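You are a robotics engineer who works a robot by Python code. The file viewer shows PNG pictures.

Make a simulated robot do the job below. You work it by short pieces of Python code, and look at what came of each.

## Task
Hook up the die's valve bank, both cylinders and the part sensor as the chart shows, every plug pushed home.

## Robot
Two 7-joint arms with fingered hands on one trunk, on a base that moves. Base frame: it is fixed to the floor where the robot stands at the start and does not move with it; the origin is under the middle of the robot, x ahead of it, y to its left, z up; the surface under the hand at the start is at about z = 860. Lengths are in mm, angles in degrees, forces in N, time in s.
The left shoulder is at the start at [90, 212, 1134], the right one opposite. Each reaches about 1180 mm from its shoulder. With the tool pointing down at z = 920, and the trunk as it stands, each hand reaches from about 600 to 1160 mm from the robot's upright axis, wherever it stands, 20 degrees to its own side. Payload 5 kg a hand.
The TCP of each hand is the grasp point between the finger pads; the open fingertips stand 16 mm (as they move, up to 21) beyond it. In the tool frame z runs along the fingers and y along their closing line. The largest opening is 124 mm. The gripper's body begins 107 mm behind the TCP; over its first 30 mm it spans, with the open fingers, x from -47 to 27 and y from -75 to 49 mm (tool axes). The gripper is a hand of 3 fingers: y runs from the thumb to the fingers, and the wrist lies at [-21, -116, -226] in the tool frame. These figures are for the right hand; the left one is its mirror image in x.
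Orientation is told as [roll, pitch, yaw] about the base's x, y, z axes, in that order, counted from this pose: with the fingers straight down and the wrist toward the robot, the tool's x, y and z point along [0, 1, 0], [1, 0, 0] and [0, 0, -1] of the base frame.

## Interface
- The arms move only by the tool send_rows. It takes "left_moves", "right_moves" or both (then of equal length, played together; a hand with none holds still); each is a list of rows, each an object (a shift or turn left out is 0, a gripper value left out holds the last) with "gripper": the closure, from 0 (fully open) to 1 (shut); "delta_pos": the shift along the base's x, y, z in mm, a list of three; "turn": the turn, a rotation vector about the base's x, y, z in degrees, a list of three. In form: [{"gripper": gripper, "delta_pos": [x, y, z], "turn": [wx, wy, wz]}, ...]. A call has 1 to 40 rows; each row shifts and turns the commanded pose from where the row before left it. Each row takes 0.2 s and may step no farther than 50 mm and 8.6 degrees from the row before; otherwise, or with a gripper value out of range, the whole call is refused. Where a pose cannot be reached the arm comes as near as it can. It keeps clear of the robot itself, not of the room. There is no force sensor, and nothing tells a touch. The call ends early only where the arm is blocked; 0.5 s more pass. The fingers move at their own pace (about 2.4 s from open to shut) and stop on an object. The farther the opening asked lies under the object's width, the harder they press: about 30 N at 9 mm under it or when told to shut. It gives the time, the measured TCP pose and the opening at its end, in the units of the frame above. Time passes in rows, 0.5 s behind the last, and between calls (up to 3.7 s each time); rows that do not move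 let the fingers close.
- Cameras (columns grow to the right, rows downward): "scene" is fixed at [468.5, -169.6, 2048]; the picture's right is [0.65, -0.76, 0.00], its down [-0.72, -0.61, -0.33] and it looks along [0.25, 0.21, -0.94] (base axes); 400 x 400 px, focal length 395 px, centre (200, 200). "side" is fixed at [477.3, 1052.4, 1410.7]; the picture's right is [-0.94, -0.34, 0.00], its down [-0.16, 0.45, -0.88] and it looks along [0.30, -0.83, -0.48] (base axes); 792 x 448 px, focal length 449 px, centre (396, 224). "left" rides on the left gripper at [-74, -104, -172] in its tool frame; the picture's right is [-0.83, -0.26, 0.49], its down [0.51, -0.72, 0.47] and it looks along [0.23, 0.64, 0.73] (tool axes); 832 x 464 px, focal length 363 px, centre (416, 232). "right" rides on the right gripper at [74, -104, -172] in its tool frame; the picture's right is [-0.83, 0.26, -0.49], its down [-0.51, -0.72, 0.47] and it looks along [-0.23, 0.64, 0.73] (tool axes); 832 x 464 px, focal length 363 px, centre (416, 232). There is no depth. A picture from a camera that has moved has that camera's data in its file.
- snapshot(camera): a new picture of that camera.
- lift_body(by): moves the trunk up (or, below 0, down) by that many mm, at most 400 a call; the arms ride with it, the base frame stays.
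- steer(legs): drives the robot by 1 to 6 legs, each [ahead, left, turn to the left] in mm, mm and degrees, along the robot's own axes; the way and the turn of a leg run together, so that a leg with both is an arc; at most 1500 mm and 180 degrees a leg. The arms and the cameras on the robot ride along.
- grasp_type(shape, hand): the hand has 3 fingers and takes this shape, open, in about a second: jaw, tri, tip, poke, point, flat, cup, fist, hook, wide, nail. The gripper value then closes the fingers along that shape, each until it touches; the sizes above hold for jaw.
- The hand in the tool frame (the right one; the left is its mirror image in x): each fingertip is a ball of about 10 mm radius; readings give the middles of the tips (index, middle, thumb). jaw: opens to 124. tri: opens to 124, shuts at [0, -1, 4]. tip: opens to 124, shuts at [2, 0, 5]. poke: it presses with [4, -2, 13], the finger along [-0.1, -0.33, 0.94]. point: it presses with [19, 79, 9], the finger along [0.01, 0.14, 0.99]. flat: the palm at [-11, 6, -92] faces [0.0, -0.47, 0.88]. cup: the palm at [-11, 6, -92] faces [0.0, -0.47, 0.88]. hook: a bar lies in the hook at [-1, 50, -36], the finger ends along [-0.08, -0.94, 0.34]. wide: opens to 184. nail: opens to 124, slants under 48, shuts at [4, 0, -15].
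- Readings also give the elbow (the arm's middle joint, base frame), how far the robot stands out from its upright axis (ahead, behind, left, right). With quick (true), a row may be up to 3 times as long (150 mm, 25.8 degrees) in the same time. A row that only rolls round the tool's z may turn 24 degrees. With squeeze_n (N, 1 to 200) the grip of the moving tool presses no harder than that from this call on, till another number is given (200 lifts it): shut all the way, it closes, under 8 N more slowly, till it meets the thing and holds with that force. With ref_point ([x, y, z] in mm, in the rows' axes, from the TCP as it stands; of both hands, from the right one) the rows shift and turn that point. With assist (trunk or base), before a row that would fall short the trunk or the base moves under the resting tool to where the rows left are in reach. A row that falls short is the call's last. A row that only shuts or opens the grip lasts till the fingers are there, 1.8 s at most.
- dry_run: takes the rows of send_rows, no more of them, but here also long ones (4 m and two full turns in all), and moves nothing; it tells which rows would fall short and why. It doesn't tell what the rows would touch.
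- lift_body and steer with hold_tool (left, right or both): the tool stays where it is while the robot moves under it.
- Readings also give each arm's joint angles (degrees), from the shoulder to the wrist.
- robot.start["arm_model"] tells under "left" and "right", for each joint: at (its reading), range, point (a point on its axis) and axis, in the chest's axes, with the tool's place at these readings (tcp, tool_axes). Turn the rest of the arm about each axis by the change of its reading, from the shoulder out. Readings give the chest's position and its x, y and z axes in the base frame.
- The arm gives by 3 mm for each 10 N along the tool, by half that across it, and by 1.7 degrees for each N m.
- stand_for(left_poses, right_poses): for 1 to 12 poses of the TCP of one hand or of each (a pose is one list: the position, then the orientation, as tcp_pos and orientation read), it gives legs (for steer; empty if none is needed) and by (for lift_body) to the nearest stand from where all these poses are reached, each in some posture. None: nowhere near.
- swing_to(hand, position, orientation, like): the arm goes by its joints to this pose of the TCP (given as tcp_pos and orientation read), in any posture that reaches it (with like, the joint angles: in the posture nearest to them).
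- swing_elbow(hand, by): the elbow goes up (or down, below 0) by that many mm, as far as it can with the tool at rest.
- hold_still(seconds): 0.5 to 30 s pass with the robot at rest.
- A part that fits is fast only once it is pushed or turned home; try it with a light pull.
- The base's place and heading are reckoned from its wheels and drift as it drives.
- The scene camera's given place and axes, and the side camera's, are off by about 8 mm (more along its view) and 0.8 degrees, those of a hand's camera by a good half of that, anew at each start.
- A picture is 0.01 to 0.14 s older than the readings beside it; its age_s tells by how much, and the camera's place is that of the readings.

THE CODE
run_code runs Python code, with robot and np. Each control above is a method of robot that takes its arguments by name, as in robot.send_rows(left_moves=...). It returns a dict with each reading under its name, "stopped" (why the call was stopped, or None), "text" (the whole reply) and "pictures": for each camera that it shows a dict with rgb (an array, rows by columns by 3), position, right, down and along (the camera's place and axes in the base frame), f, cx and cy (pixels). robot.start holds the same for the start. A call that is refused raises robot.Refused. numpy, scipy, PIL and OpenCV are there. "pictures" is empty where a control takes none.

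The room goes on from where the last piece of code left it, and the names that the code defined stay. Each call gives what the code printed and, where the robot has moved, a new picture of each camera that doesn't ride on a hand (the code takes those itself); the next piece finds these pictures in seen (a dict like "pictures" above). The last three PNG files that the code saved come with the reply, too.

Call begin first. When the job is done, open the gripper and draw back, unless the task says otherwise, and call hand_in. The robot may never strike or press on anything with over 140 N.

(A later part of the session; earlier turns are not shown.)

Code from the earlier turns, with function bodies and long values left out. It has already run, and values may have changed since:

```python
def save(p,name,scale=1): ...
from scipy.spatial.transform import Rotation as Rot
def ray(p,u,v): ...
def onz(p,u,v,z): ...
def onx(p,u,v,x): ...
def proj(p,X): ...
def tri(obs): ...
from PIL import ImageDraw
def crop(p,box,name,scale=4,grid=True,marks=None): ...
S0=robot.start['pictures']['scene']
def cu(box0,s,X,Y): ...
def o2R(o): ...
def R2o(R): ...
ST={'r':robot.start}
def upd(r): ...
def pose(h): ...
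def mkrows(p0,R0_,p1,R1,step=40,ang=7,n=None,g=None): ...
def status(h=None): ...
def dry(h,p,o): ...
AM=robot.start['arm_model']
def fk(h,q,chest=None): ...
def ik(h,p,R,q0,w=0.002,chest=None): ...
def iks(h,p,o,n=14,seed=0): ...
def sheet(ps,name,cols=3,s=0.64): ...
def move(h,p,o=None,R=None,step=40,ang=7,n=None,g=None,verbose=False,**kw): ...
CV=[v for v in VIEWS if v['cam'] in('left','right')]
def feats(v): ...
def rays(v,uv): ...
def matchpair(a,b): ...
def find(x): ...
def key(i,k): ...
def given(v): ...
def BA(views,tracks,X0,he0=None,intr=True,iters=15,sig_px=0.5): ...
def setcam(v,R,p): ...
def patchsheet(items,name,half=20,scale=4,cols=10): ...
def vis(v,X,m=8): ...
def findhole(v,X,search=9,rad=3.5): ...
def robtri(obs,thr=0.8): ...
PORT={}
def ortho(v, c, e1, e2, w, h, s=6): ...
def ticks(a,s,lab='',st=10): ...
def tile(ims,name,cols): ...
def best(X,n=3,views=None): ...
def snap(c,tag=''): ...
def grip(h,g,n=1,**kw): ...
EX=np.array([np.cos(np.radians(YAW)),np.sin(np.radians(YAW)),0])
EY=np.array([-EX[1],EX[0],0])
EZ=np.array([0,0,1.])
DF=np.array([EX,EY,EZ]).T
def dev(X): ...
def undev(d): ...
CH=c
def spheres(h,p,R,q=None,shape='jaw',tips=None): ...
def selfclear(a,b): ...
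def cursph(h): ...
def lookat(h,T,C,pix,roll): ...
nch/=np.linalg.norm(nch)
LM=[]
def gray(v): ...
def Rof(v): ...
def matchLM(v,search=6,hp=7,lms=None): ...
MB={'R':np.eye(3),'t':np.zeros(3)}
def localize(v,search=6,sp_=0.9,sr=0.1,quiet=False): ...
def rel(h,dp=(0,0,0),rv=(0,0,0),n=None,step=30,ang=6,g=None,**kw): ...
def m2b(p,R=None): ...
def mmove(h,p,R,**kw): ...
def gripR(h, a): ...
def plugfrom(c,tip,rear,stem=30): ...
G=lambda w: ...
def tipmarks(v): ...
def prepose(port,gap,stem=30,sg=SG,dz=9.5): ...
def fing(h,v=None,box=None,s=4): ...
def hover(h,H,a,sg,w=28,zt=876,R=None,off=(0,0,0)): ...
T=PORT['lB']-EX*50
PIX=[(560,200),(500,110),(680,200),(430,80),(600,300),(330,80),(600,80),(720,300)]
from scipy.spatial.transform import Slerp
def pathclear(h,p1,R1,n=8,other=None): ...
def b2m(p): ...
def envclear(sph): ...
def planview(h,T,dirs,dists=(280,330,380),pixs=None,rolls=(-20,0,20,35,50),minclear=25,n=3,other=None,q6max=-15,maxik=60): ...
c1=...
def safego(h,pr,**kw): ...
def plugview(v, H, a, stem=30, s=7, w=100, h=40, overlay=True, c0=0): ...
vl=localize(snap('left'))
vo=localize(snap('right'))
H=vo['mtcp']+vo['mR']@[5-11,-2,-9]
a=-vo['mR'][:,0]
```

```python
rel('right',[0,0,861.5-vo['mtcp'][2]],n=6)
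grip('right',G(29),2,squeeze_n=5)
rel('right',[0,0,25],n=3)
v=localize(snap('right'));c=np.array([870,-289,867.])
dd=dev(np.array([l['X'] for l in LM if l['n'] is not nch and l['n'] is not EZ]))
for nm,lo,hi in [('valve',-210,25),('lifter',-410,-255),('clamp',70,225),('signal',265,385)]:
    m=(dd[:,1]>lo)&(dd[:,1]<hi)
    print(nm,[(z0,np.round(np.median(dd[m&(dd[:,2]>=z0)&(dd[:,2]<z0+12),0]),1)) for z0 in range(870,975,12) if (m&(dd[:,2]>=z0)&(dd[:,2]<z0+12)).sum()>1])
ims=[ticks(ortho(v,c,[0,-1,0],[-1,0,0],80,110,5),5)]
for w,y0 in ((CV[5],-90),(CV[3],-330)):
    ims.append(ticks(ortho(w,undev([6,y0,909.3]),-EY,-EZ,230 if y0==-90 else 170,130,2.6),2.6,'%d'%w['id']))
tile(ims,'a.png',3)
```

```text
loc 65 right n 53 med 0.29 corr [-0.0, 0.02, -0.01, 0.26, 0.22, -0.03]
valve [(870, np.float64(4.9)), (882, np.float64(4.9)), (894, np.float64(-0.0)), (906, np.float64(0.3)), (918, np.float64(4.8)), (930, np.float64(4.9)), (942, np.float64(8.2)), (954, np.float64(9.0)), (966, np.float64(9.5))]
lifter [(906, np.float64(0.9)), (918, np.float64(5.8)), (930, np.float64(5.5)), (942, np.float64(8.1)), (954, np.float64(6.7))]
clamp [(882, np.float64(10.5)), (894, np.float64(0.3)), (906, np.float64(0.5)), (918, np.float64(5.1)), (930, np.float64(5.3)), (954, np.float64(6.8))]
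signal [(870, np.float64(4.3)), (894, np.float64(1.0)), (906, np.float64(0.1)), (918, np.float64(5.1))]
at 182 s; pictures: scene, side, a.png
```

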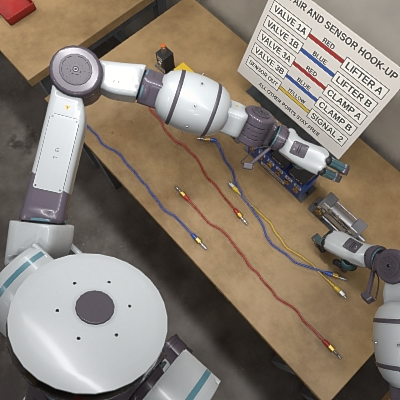

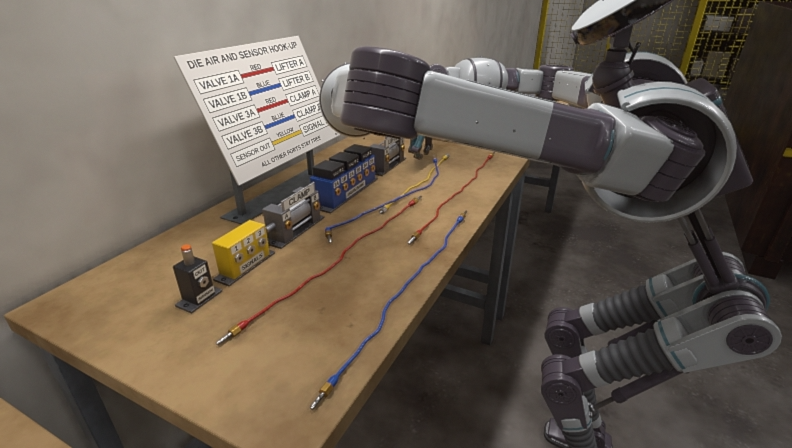

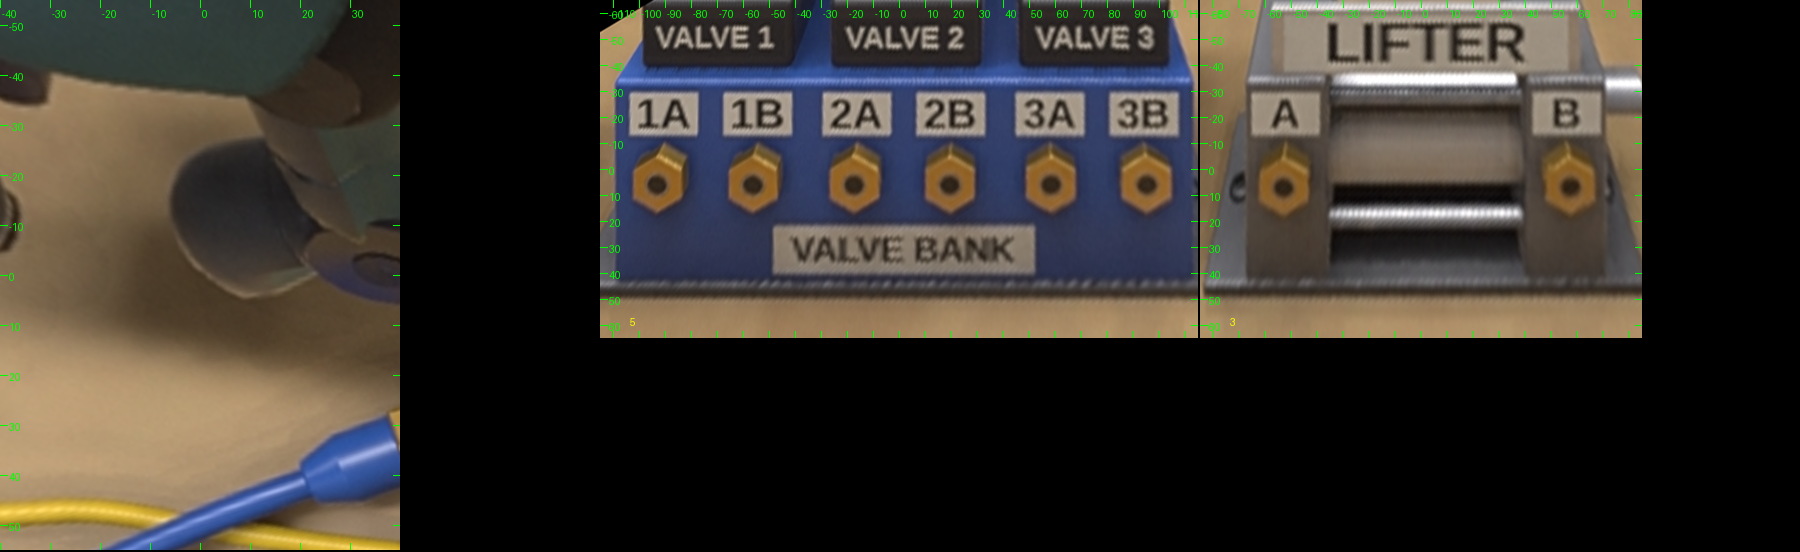

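```python
rel('right',[0,0,50]);
move('left',[930,100,1060],[10,-20,-60])
move('right',[850,-380,980],[0,0,15])
v=localize(snap('right'));save(v,'b.png')
c=np.array([835,-345,867.])
tile([ticks(ortho(v,c,[0,-1,0],[-1,0,0],180,120,5),5)],'a.png',1);status()
```

```text
STOPPED: stopped in row 7 (left hand): the arm was blocked; the commanded pose is now the measured one
SHORT left 33.0 5.0 ["left joints allow a turn about the tool's z of: [350.0, 0.0]", 'stopped in row 7 (left hand): the arm was blocked; the commanded pose is now the measured one']
loc 66 right n 41 med 0.37 corr [0.11, -0.04, -0.04, -0.29, -0.01, 0.23]
left [941.2, 69.4, 1063.7] [11.8, -23.3, -63.9] w 19.8 q [86.8, 39.2, -28.8, 118.8, -108.1, 71.5, 172.3] elbow [636.0, 497.0, 931.0]
right [850.6, -380.9, 980.4] [0.2, 0.2, 14.8] w 30.5 q [110.7, 84.5, -66.3, 124.6, 78.9, -66.0, 27.7] elbow [388.8, -687.0, 1131.0]
t 191.6 base [220.5, 1.0, 0.1] chest [293.3, -0.5, 1143.6]
at 192 s; pictures: scene, side, b.png, a.png
```

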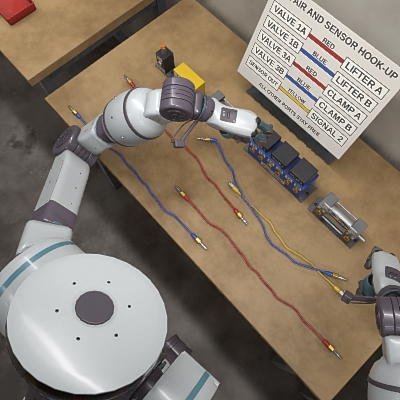

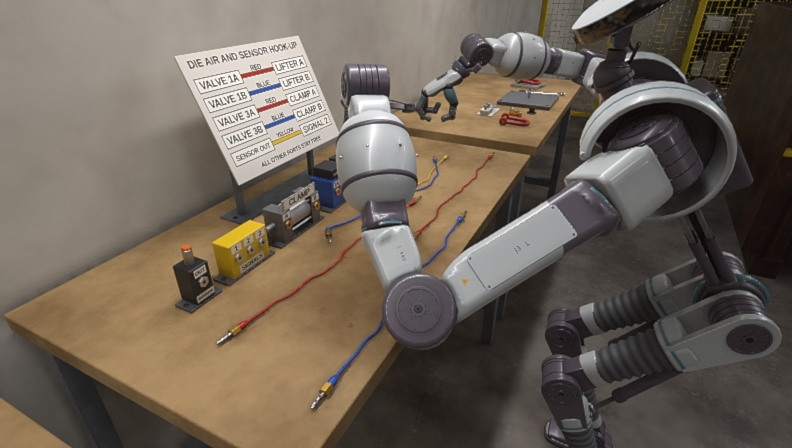

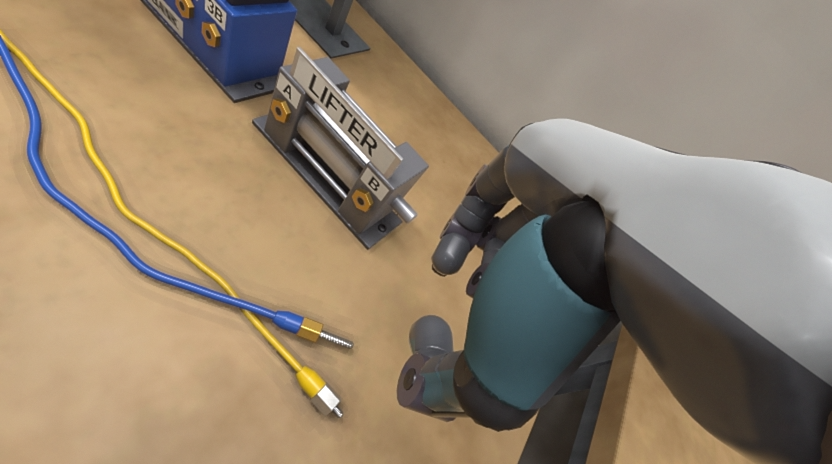

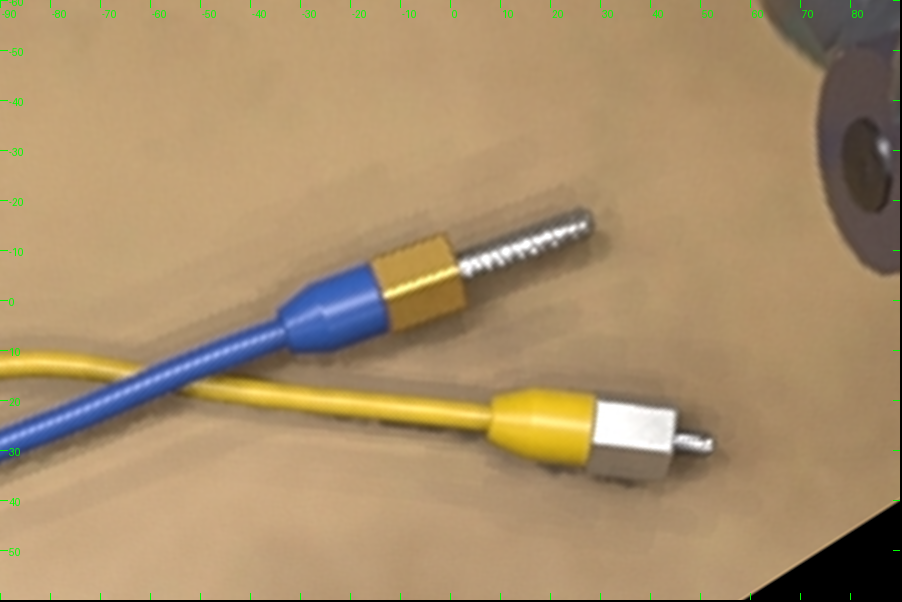

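```python
crop(seen['side'],(340,240,520,400),'a.png',5)
print(onz(S0,135/3,293/3,860),onz(S0,290/3,447/3,860),onz(S0,560/3,715/3,860))
r=upd(robot.swing_elbow(hand='left',by=150));print(r['text'])
```

```text
[719.3 757.9 860. ] [696.2 477.8 860. ] [660.9  48.5 860. ]
clock: 192.0
left_tcp_pos: [941.3, 69.5, 1063.7]
left_orientation: [11.8, -23.3, -63.9]
left_gripper_width: 19.8
left_shape: jaw
left_fingertips: [[-8.1, 19.3, 4.8], [14.4, 20.5, 5.1], [-0.4, -20.9, 3.0]]
left_joint angles: [86.8, 39.2, -28.8, 118.8, -108.1, 71.5, 172.3]
left_elbow: [636.0, 497.0, 931.0]
left hand out of reach, approached as far as the arm can: row 1
right_tcp_pos: [850.2, -380.9, 980.8]
right_orientation: [0.1, 0.2, 14.9]
right_gripper_width: 30.5
right_shape: nail
right_fingertips: [[3.4, 26.1, -15.5], [-13.0, -5.0, -57.3], [2.9, -25.6, -16.0]]
right_joint angles: [110.7, 84.5, -66.3, 124.6, 78.9, -66.1, 27.5]
right_elbow: [388.8, -687.0, 1131.0]
trunk travel left (down, up): [-326.0, 238.0]
robot x, y, heading: [220.5, 1.0, 0.1]
stands out: [765.0, 289.0, 595.0, 768.0]
chest position: [293.3, -0.4, 1143.6]
chest axes: [[0.8312, -0.0001, -0.5559], [0.0001, 1.0, 0.0], [0.5559, 0.0, 0.8312]]
at 192 s; pictures: scene, side, a.png
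```

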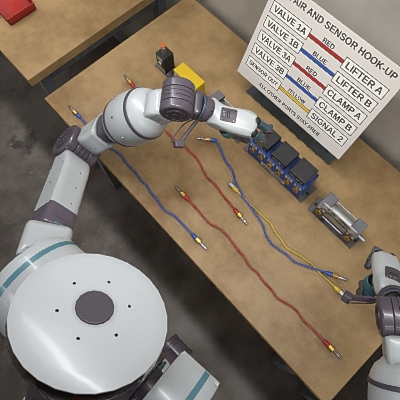

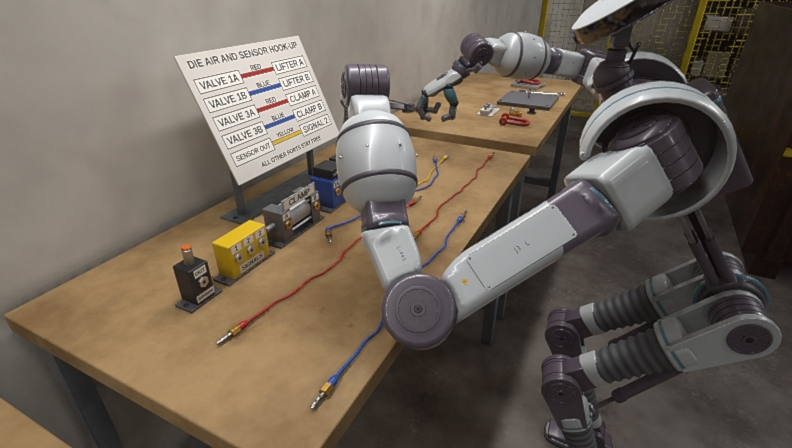

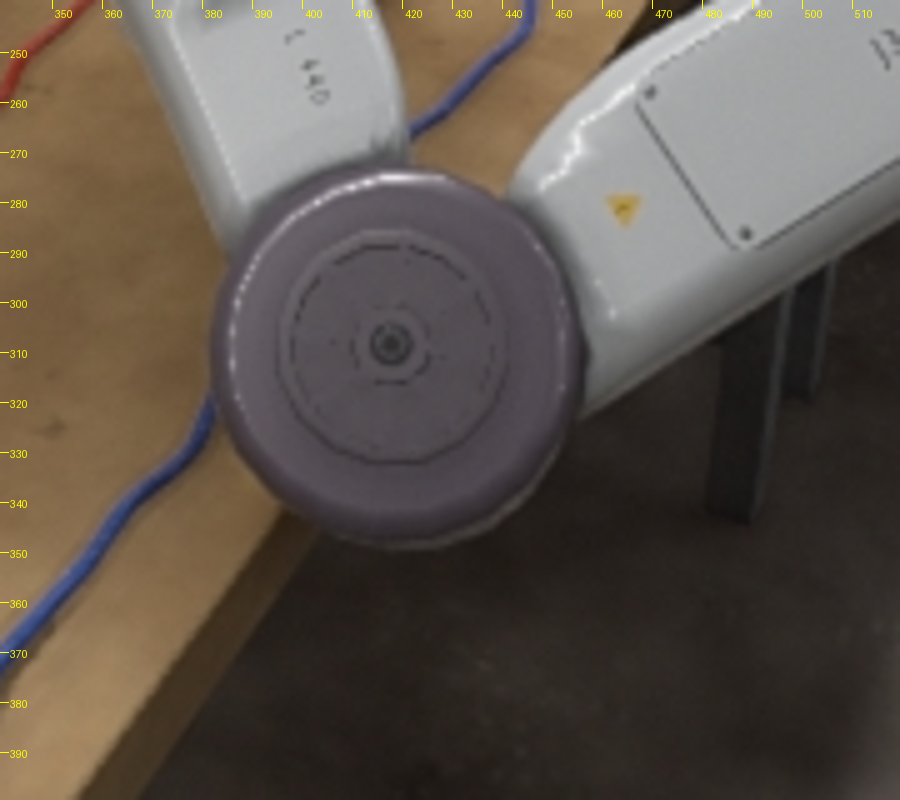

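```python
for i in range(3):
    rel('left',[-10,5,30],rv=[0,0,-10],n=3);status('left')
    if ST['r']['left_elbow'][2]<925: break
r=upd(robot.swing_elbow(hand='left',by=120));status('left')
```

```text
left [933.0, 76.1, 1093.0] [11.8, -23.1, -74.1] w 19.8 q [89.9, 38.8, -26.8, 114.4, -95.5, 74.6, 161.8] elbow [645.6, 496.9, 951.3]
t 193.7 base [220.6, 1.0, 0.1] chest [293.3, -0.3, 1143.6]
left [922.5, 82.8, 1123.0] [11.8, -23.4, -84.2] w 19.8 q [93.0, 37.3, -25.3, 109.5, -85.0, 79.1, 152.8] elbow [659.4, 486.3, 960.1]
t 194.8 base [220.5, 1.0, 0.1] chest [293.3, -0.4, 1143.6]
left [911.4, 87.5, 1154.8] [11.8, -23.2, -94.1] w 19.8 q [96.8, 35.3, -24.6, 104.2, -76.2, 85.3, 145.7] elbow [677.2, 474.6, 981.8]
t 195.8 base [220.6, 1.0, 0.1] chest [293.3, -0.6, 1143.6]
left [912.4, 88.2, 1152.5] [11.8, -23.2, -93.9] w 19.8 q [113.6, 50.6, -53.1, 104.2, -59.2, 65.8, 137.7] elbow [636.5, 560.2, 1094.0]
t 197.3 base [220.5, 1.0, 0.1] chest [292.3, -0.2, 1142.3]
at 197 s; pictures: scene, side
```

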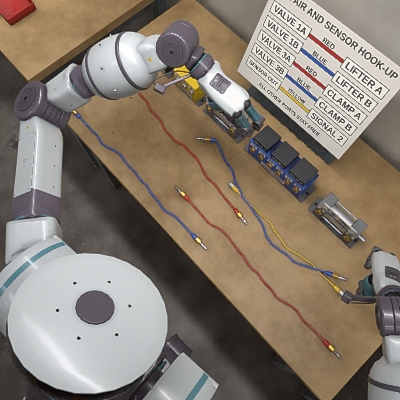

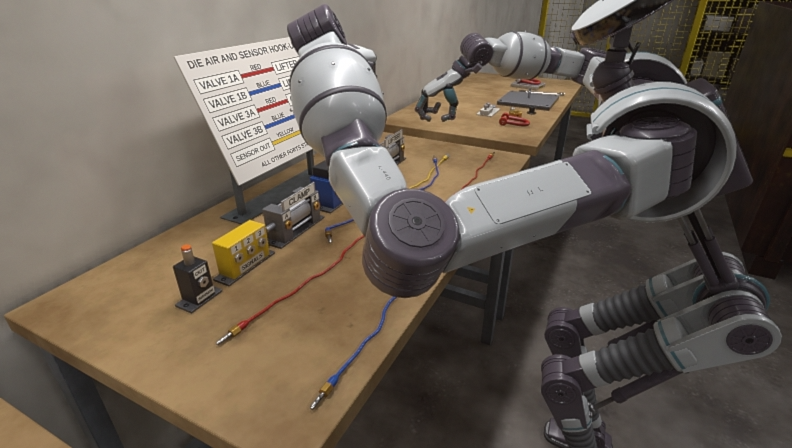

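```python
class Abort(Exception): pass
def extra(r): return [l for l in r['text'].split('\n') if not l.startswith(('left_','right_','clock','trunk tr','robot x','stands','chest','left joints','right joints'))]
def guard(h,chk6=True):
    r=ST['r'];e=np.array(r[h+'_elbow']);q=np.array(r[h+'_joint angles']);rg=np.array(AM[h]['range'])
    if e[2]<1030:
        upd(robot.swing_elbow(hand=h,by=float(1100-e[2])));print('  elbow raised',h,e,'->',ST['r'][h+'_elbow'])
        if ST['r'][h+'_elbow'][2]<1000: raise Abort('elbow low')
    if chk6 and q[5]>-10: raise Abort('wrist nearly straight %s'%q)
    if min(q[6]-rg[6,0],rg[6,1]-q[6],q[4]-rg[4,0],rg[4,1]-q[4])<8: raise Abort('wrist near limit %s'%q)
def move(h,p,o=None,R=None,step=35,ang=7,n=None,g=None,chunk=3,chk6=True,**kw):
    p0,R0_=pose(h)
    if R is None: R=o2R(o) if o is not None else R0_
    rows=mkrows(p0,R0_,p,R,step,ang,n,g)
    if step<=15: chunk=max(chunk,8)
    for i in range(0,len(rows),chunk):
        r=upd(robot.send_rows(**{h+'_moves':rows[i:i+chunk]},**kw))
        if r.get('stopped') or extra(r): status(h);raise Abort(str(extra(r)))
        guard(h,chk6)
    return r
move('left',[810,170,1180],chk6=False);status('left')
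q,e=ik('left',np.array([810,200,1160.]),o2R([5,-15,-70]),np.array([110,60,-50,120,100,-70,-20.]));print(q,e,fk('left',q)[2][3])
r=upd(robot.swing_to(hand='left',position=[810,200,1160],orientation=[5,-15,-70],like=q.round(1).tolist()));print(extra(r));status('left')
```

```text
left [809.8, 168.1, 1180.3] [11.7, -23.2, -93.9] w 19.8 q [111.0, 65.0, -46.0, 115.6, -49.9, 67.6, 138.2] elbow [532.9, 634.6, 1105.9]
t 199.8 base [220.6, 1.0, 0.1] chest [292.3, -0.4, 1142.3]
[110.9  68.1 -44.  121.  112.9 -69.8 -15.2] 6.883478143360745e-05 [ 511.1  645.9 1111.2]
[]
left [810.4, 200.7, 1160.1] [5.1, -15.2, -70.1] w 19.8 q [111.7, 69.1, -45.8, 121.3, 113.6, -68.4, -16.0] elbow [503.0, 649.7, 1117.8]
t 205.7 base [220.6, 1.0, 0.1] chest [294.3, -1.1, 1146.2]
at 206 s; pictures: scene, side
```

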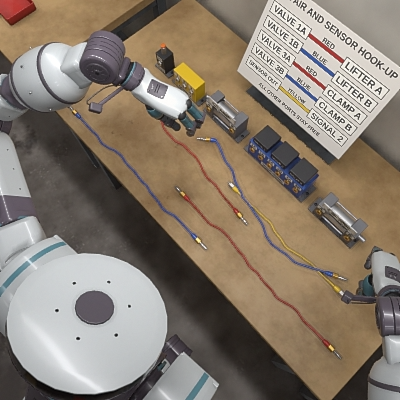

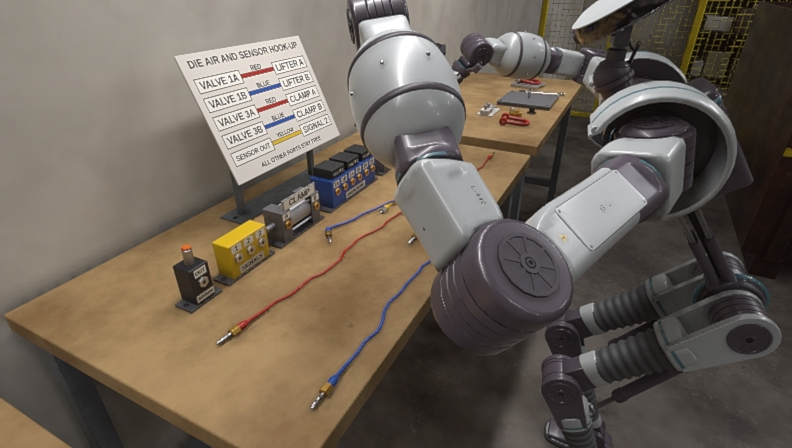

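```python
upd(robot.grasp_type(shape='tip',hand='right'));r=grip('right',G(70),3);tp=np.array(r['right_fingertips']);print(tp)
R=o2R([0,0,0]);th=tp[2];low=max(tp[0,2],tp[2,2])+12.5
p=np.array([832,-383,0])-R@th;p[2]=859.5+low+1.5
mmove('right',p+[0,0,40],R);v=localize(snap('right'));print(v['mtcp'],p)
rel('right',p-v['mtcp'],n=5);rel('right',[-44,0,0],n=8);rel('right',[6,0,0],n=1);rel('right',[0,0,50])
upd(robot.grasp_type(shape='nail',hand='right'));grip('right',G(28),3)
move('right',[850,-380,960],[0,0,15])
v=localize(snap('right'))
c=np.array([820,-345,867.])
tile([ticks(ortho(v,c,[0,-1,0],[-1,0,0],160,120,5),5)],'a.png',1)
```

```text
[[  0.2  45.4   4.6]
 [-13.   -5.  -57.3]
 [  0.6 -44.7   4. ]]
loc 67 right n 25 med 0.53 corr [-0.03, -0.04, -0.01, 0.7, 0.43, 0.31]
[ 877.3 -381.9  916.7] [ 876.7 -383.6  878.1]
loc 68 right n 31 med 0.39 corr [-0.1, 0.02, -0.0, 0.38, 0.93, -0.27]
at 220 s; pictures: scene, side, a.png
```

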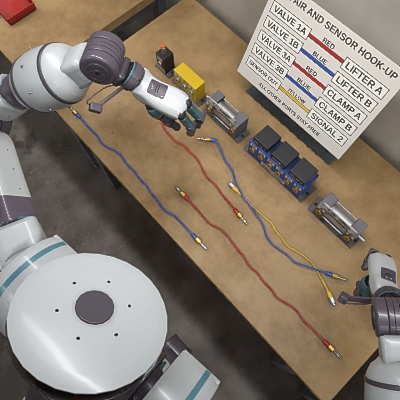

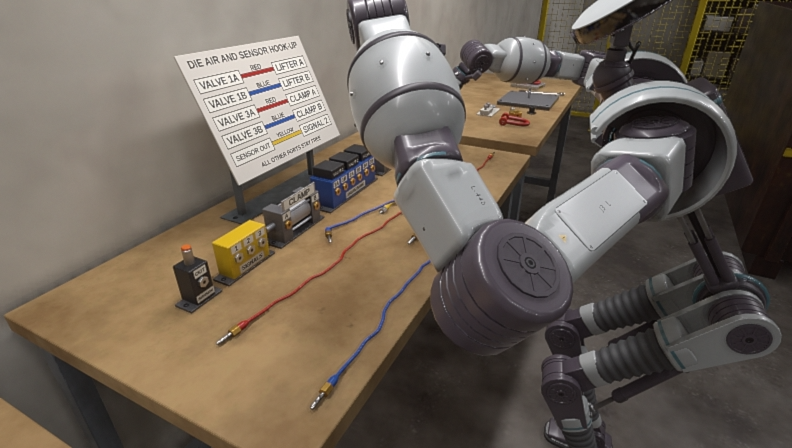

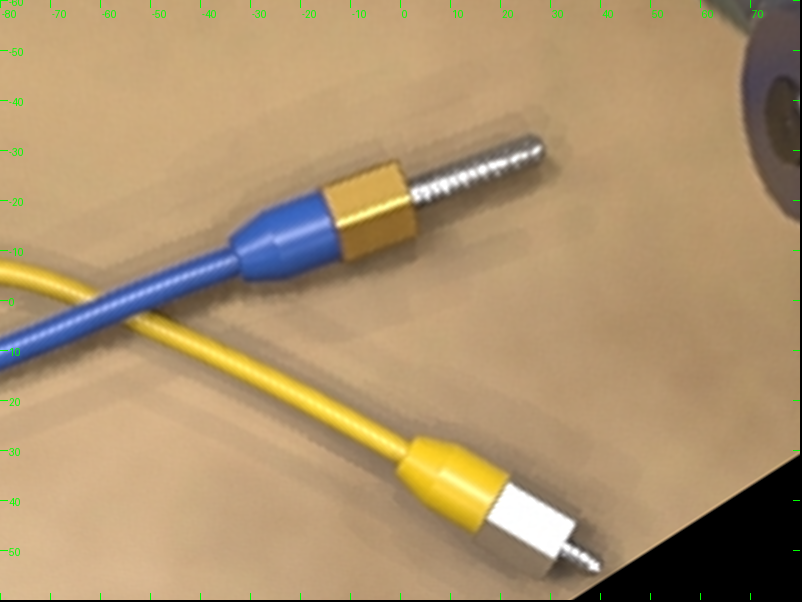

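```python
H,a=plugfrom(c,(29,-31),(-33,-8.3))
def nailpick(h,H,a,s,R=None,w=28,sq=5):
    Rg=gripR(h,a) if R is None else R
    px=4.0 if h=='right' else -4.0
    pin=H-a*s;pin[2]=870.3
    Pg=pin-Rg@[px,-0.4,-15.8]
    mmove(h,Pg+[0,0,55],Rg,g=G(w));mmove(h,Pg+[0,0,22],Rg,step=11)
    v=localize(snap(h));print('hover',v['mtcp']-Pg,R2o(v['mR'])-R2o(Rg),ST['r'][h+'_gripper_width'])
    rel(h,MB['R'].T@(Pg+[0,0,4]-v['mtcp']),n=4)
    v=localize(snap(h),quiet=True);d=Pg+[0,0,-1.5]-v['mtcp'];print('last',d)
    rel(h,MB['R'].T@d,n=2);ims=[fing(h)]
    grip(h,1,2,squeeze_n=sq);ims.append(fing(h))
    rel(h,[0,0,14],n=3);ims.append(fing(h))
    return ims
ims=nailpick('right',H,a,23)
for s in (10,16):
    grip('right',1,2,squeeze_n=s);upd(robot.hold_still(seconds=2));ims.append(fing('right'))
upd(robot.hold_still(seconds=4));ims.append(fing('right'))
tile(ims,'a.png',3)
```

```text
len 66.0 H [ 840.7 -345.8  867. ] dir -69.9
loc 69 right n 12 med 0.76 corr [-0.09, 0.01, 0.01, 0.27, 0.04, -0.43]
hover [ 0.6 -1.7 21.3] [0.2 0.  0.1] 27.7
last [ 0.1 -0.6 -7.7]
 t 224.3 tcp [ 834.5 -327.   855. ] read [834.9, -326.0, 855.3] w 27.8 [[4.9, 22.6, -15.1], [-13.9, -4.5, -55.0], [3.4, -24.2, -17.2]]
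 t 226.3 tcp [ 834.5 -328.4  854.3] read [833.8, -326.5, 853.6] w 12.0 [[6.3, 13.4, -14.7], [-13.1, -4.8, -60.8], [1.8, -19.1, -16.6]]
 t 227.3 tcp [ 834.6 -328.4  864.9] read [832.8, -327.8, 866.1] w 11.5 [[6.3, 13.4, -14.7], [-12.4, -3.5, -69.7], [3.1, -19.4, -16.1]]
 t 230.2 tcp [ 834.7 -328.5  864.9] read [832.9, -327.8, 866.0] w 9.4 [[6.3, 13.4, -14.7], [-13.6, -2.5, -70.8], [1.6, -17.8, -16.5]]
 t 233.0 tcp [ 834.7 -328.5  864.9] read [832.9, -327.8, 866.0] w 7.7 [[6.3, 12.2, -13.5], [-13.1, -3.5, -62.5], [1.7, -18.3, -16.2]]
 t 237.0 tcp [ 834.7 -328.5  864.9] read [832.9, -327.8, 866.0] w 7.7 [[6.3, 12.2, -13.5], [-13.1, -3.5, -62.5], [1.7, -18.3, -16.2]]
at 237 s; pictures: scene, side, a.png
```

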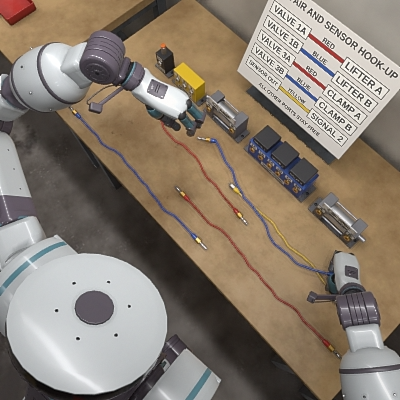

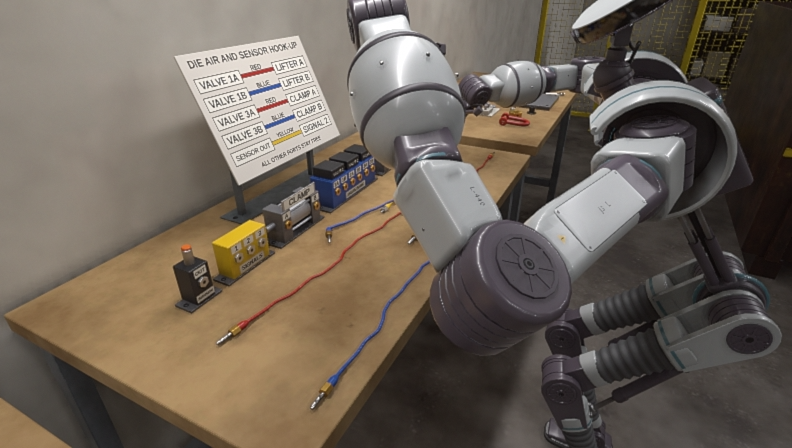

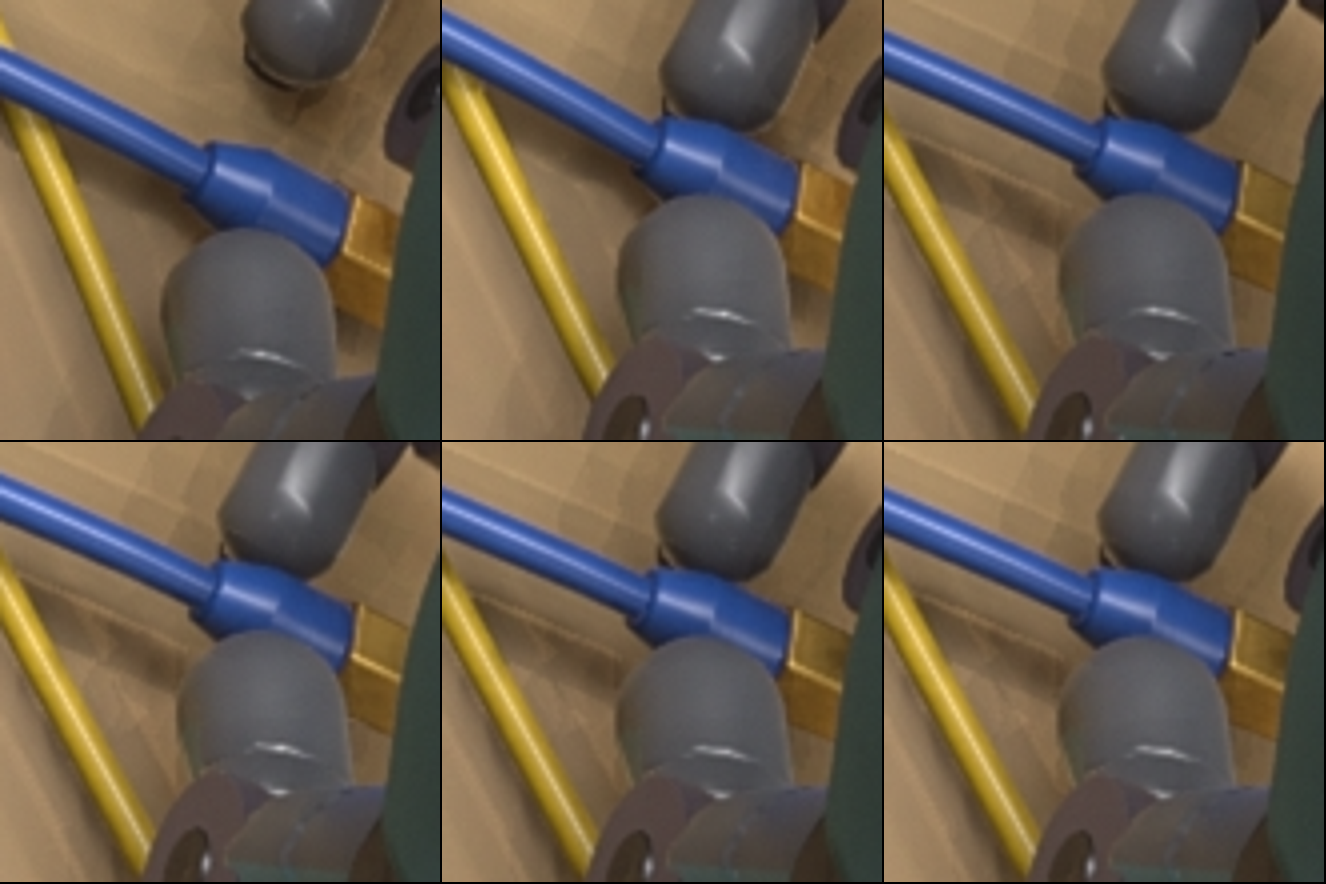

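```python
INH={}  # plug in the tool frame: hex front, axis
INH['right']=(np.array([-20,-2.5,-9.]),np.array([-1,0,0.]))
def inspose(h,port,dH,roll,dy=0,dz=0):
    # tool pose (map frame) that puts the hex front dH before the port mouth
    Ht,at=INH[h];sg=1 if h=='right' else -1
    R=Rot.from_rotvec(EX*np.radians(roll*sg)).as_matrix()@gripR(h,EX)
    w=R@at;ax=np.cross(w,EX);R=Rot.from_rotvec(ax/max(np.linalg.norm(ax),1e-9)*np.arcsin(np.linalg.norm(ax))).as_matrix()@R
    return PORT[port]-EX*dH+EY*dy+EZ*dz-R@Ht,R
rel('right',[0,0,18],n=3)
p,R=inspose('right','lB',70,0);p[2]=886
mmove('right',p,R,step=8,ang=4);ims=[fing('right')]
p,R=inspose('right','lB',60,20);mmove('right',p,R,step=8,ang=4);ims.append(fing('right'));tile(ims,'a.png',2);status()
T=PORT['lB']-EX*50
c1=planview('left',T,[(60,30),(65,25),(70,30),(55,25),(70,35)],dists=(300,330,360),rolls=(0,10,20,30),n=4,q6max=-35,maxik=100)
```

```text
t 242.1 tcp [ 847.8 -284.3  885.7] read [846.9, -284.4, 884.8] w 4.3 [[6.4, 11.1, -13.8], [-12.9, -2.4, -69.6], [3.3, -16.1, -16.0]]
 t 243.5 tcp [ 857.  -282.5  902.2] read [856.6, -281.9, 902.4] w 4.3 [[6.4, 11.1, -13.8], [-13.6, -3.1, -71.4], [4.2, -16.1, -16.3]]
left [811.2, 199.8, 1160.5] [5.1, -15.2, -70.1] w 19.8 q [111.0, 68.8, -44.9, 121.3, 113.3, -68.8, -15.8] elbow [506.7, 649.4, 1116.0]
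right [856.6, -281.9, 902.4] [0.1, -19.6, 82.7] w 4.3 q [99.1, 74.9, -68.2, 107.2, 133.5, -58.6, -66.5] elbow [460.3, -666.7, 1081.9]
t 243.5 base [220.6, 1.0, 0.1] chest [292.9, -0.9, 1145.4]
0 (70, 35, 330, (600, 300), 30) [ 944. -196. 1045.] [ 20. -34. -94.] [103.  26. -60. 104.  88. -41. -28.] [32. 72.] path (32, 72, np.float64(0.0))
1 (70, 35, 330, (600, 300), 20) [ 952. -185. 1033.] [ 10. -36. -83.] [102.  28. -60. 104.  84. -40. -17.] [28. 83.] path (28, 83, np.float64(0.0))
2 (55, 25, 360, (430, 80), 20) [889. -69. 932.] [ 18.  -4. -72.] [104.  34. -66. 121.  59. -70.   5.] [ 36. 120.] path (36, 120, np.float64(0.0))
3 (60, 30, 360, (430, 80), 0) [877. -68. 920.] [ -0.  -1. -67.] [106.  34. -68. 114.  75. -69.   9.] [ 30. 122.] path (30, 122, np.float64(0.0))
at 244 s; pictures: scene, side, a.png
```

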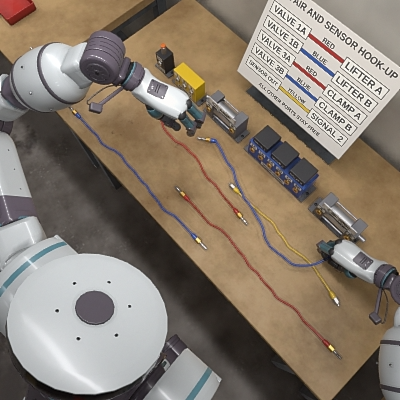

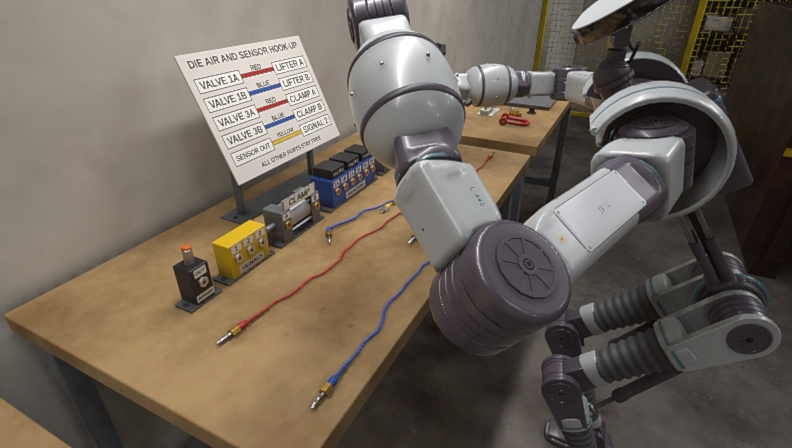

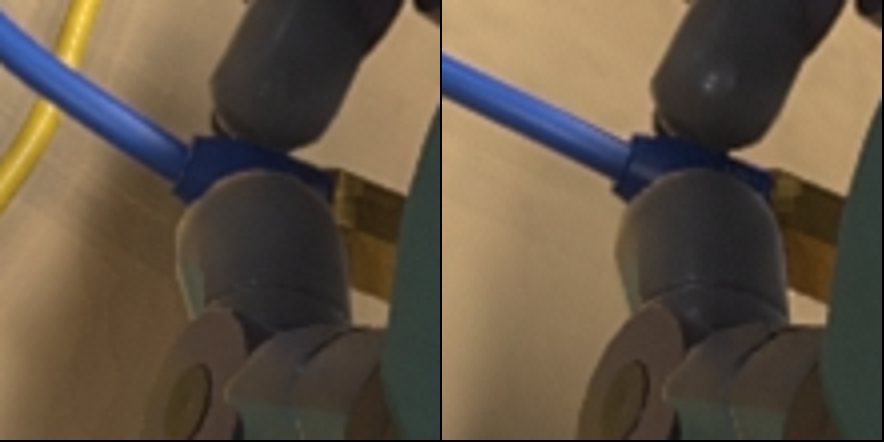

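```python
safego('left',c1[2]);status('left')
vl=localize(snap('left'));vo=localize(snap('right'))
def plugnow(h,vo): return vo['mtcp']+vo['mR']@INH[h][0],vo['mR']@INH[h][1]
H,a=plugnow('right',vo)
tile([plugview(w,H,a)[0] for w in (vl,vo)],'a.png',1);save(vl,'b.png')
```

```text
left [888.0, -68.4, 930.2] [17.8, -4.2, -71.7] w 19.8 q [107.1, 35.1, -70.2, 120.5, 60.3, -67.1, 6.6] elbow [707.4, 458.2, 1031.5]
t 249.6 base [220.6, 1.0, 0.1] chest [293.5, -0.9, 1147.3]
loc 79 left n 32 med 0.34 corr [0.06, -0.01, -0.03, 0.35, -1.02, 0.3]
loc 80 right n 51 med 0.15 corr [-0.0, 0.01, -0.01, 0.01, 0.18, -0.07]
at 250 s; pictures: scene, side, a.png, b.png
```

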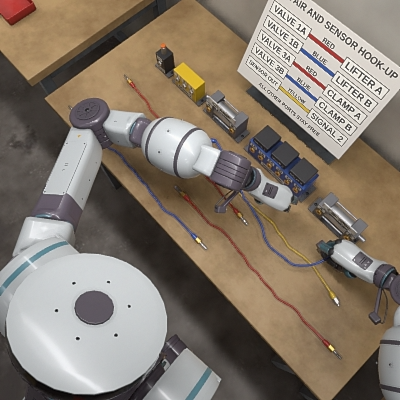

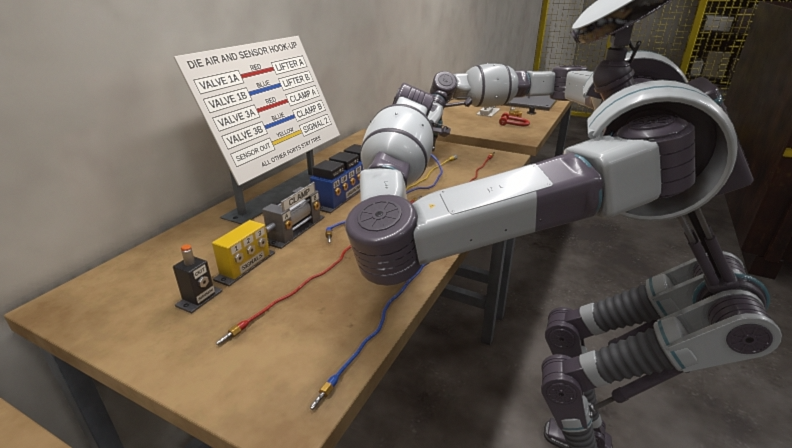

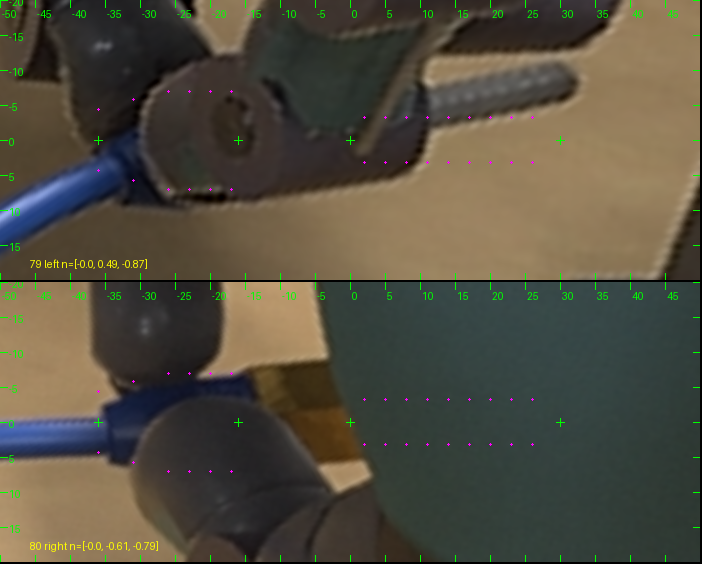

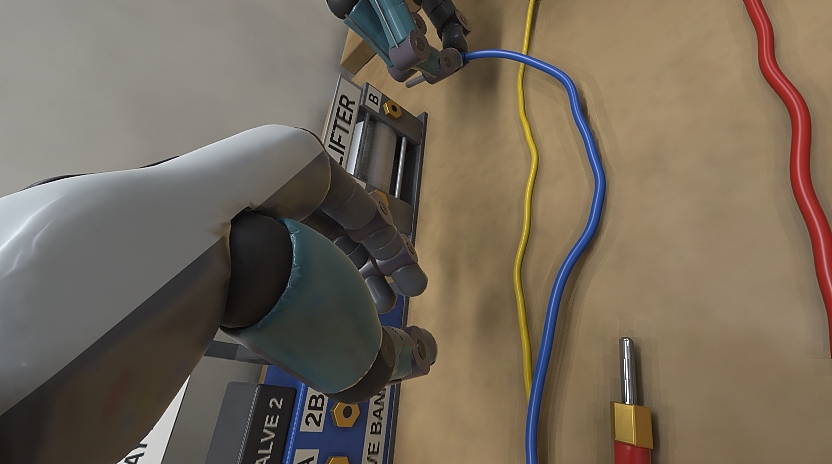

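```python
def vframe(v,H,a):
    n=np.cross(a,H-v['position']);n/=np.linalg.norm(n)
    return -n if n[2]>0 else n
def solveaxis(H,a,reads,along,stem=30):
    # reads: [(view,[(x,y),...])]; along: [(view,x,y,position of that feature ahead of the hex front)]
    N=[];D=[]
    for v,pts in reads:
        n=vframe(v,H,a);pts=np.array(pts,float);k=np.polyfit(pts[:,0],pts[:,1],1)
        A=H+a*-30+n*np.polyval(k,-30);B=H+a*30+n*np.polyval(k,30)
        m=np.cross(A-v['position'],B-v['position']);m/=np.linalg.norm(m);N.append(m);D.append(m@v['position'])
    N=np.array(N);D=np.array(D);a2=np.linalg.svd(N)[2][-1];a2*=np.sign(a2@a)
    P=np.linalg.lstsq(np.vstack([N,a2]),np.r_[D,a2@H],rcond=None)[0];ts=[]
    for v,x,y,s in along:
        X=H+a*x+vframe(v,H,a)*y;d=X-v['position'];d/=np.linalg.norm(d)
        t=np.linalg.lstsq(np.array([a2,-d]).T,v['position']-P,rcond=None)[0][0];ts.append(t-s)
    if ts: print('along',np.round(ts,1));P=P+a2*np.mean(ts)
    return P,a2
def report(H,a,port,stem=30):
    t=(H+a*stem-PORT[port])@DF;ad=a@DF
    print('tip rel. port (d,left,up)',np.round(t,2).tolist(),'yaw %.1f pitch-up %.1f'%(np.degrees(np.arctan2(ad[1],ad[0])),np.degrees(np.arcsin(ad[2]))))
def setinh(h,vo,H,a):
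    INH[h]=(vo['mR'].T@(H-vo['mtcp']),vo['mR'].T@a);print('in hand',np.round(INH[h][0],2).tolist(),np.round(INH[h][1],3).tolist())
def goto_fine(h,vo,p,R,step=4,ang=3):
    rv=Rot.from_matrix(R@vo['mR'].T).as_rotvec(degrees=True)
    return rel(h,MB['R'].T@(p-vo['mtcp']),MB['R'].T@rv,step=step,ang=ang)
H2,a2=solveaxis(H,a,[(vl,[(12,-5.0),(29,-8.4),(-34,4.2)]),(vo,[(-35,1.9),(-2,-1.4)])],[(vl,32.3,-9,30),(vo,-35,1.9,-36)])
report(H2,a2,'lB');setinh('right',vo,H2,a2)
goto_fine('right',vo,*inspose('right','lB',42,20))
def look(h,port,stem=30,others=()):
    o='left' if h=='right' else 'right'
    vl=localize(snap(o));vo=localize(snap(h));H,a=plugnow(h,vo);report(H,a,port,stem)
    print('w',ST['r'][h+'_gripper_width'])
    tile([plugview(w,H,a,stem)[0] for w in (vl,vo)],'a.png',1)
    return vl,vo,H,a
vl,vo,H,a=look('right','lB')
```

```text
along [2.4 2.1]
tip rel. port (d,left,up) [-28.49, -3.07, 9.06] yaw -4.1 pitch-up 10.6
in hand [-21.62, -2.28, -12.09] [-0.98, -0.005, -0.201]
loc 81 left n 30 med 0.35 corr [-0.05, -0.01, 0.05, 0.17, -0.34, 0.63]
loc 82 right n 78 med 0.2 corr [0.0, 0.09, -0.03, 0.65, -0.62, 0.23]
tip rel. port (d,left,up) [-12.23, -0.41, -0.83] yaw -0.2 pitch-up -0.0
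w 4.3
at 251 s; pictures: scene, side, a.png
```

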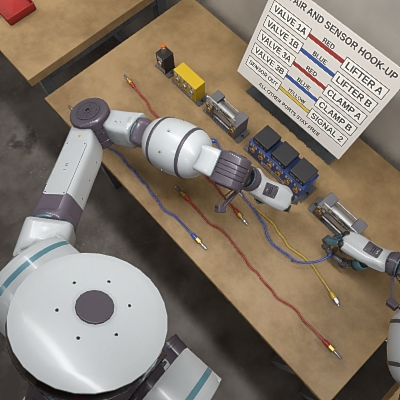

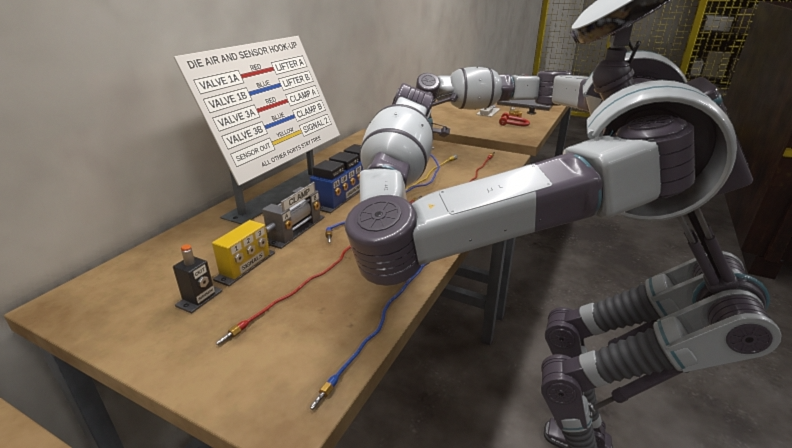

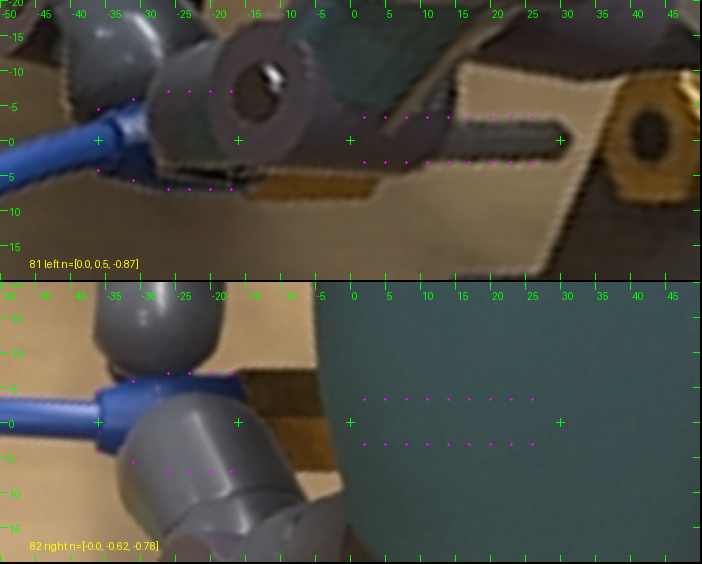

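```python
def dmove(h,d,step=3,**kw): return rel(h,MB['R'].T@(DF@np.array(d,float)),step=step,**kw)
dmove('right',[9,0.35,0.85])
vl,vo,H,a=look('right','lB')
```

```text
loc 83 left n 23 med 0.31 corr [0.0, -0.04, 0.02, 0.49, -1.07, 0.65]
loc 84 right n 76 med 0.24 corr [-0.07, 0.07, -0.02, 0.13, 0.37, 0.17]
tip rel. port (d,left,up) [-3.11, 0.35, 0.28] yaw -0.2 pitch-up 0.1
w 4.3
at 252 s; pictures: scene, side, a.png
```

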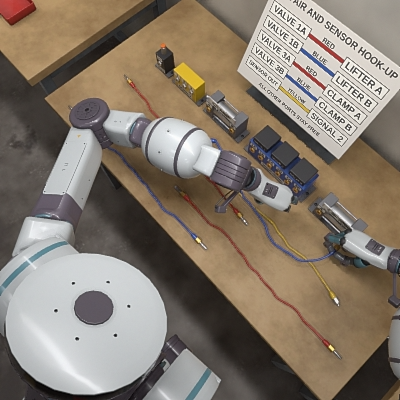

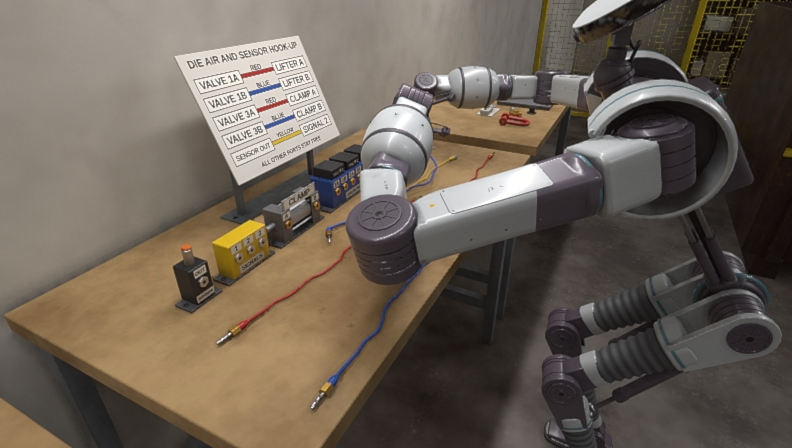

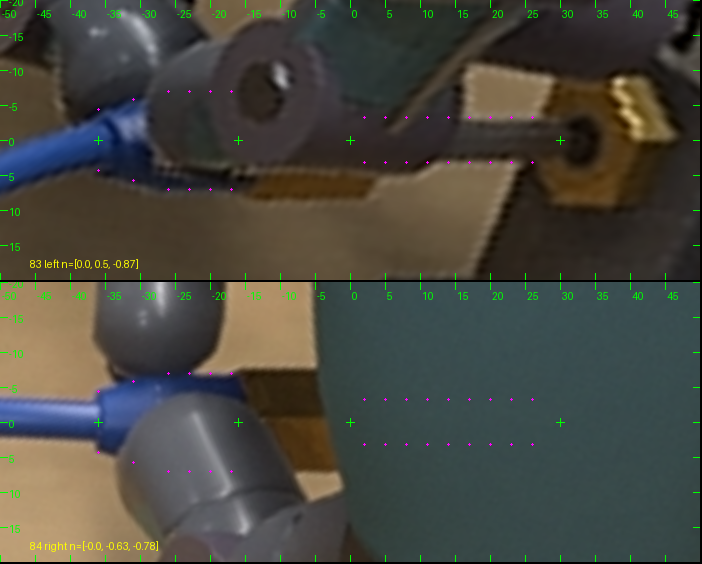

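```python
dmove('right',[9,-0.2,-0.2],step=1.5)
vl,vo,H,a=look('right','lB')
```

```text
loc 85 left n 23 med 0.4 corr [0.01, -0.02, -0.01, 0.47, -0.99, 0.68]
loc 86 right n 72 med 0.28 corr [-0.02, 0.05, -0.02, 0.13, 0.19, -0.07]
tip rel. port (d,left,up) [6.1, -0.18, 0.14] yaw -0.2 pitch-up 0.1
w 4.3
at 254 s; pictures: scene, side, a.png
```

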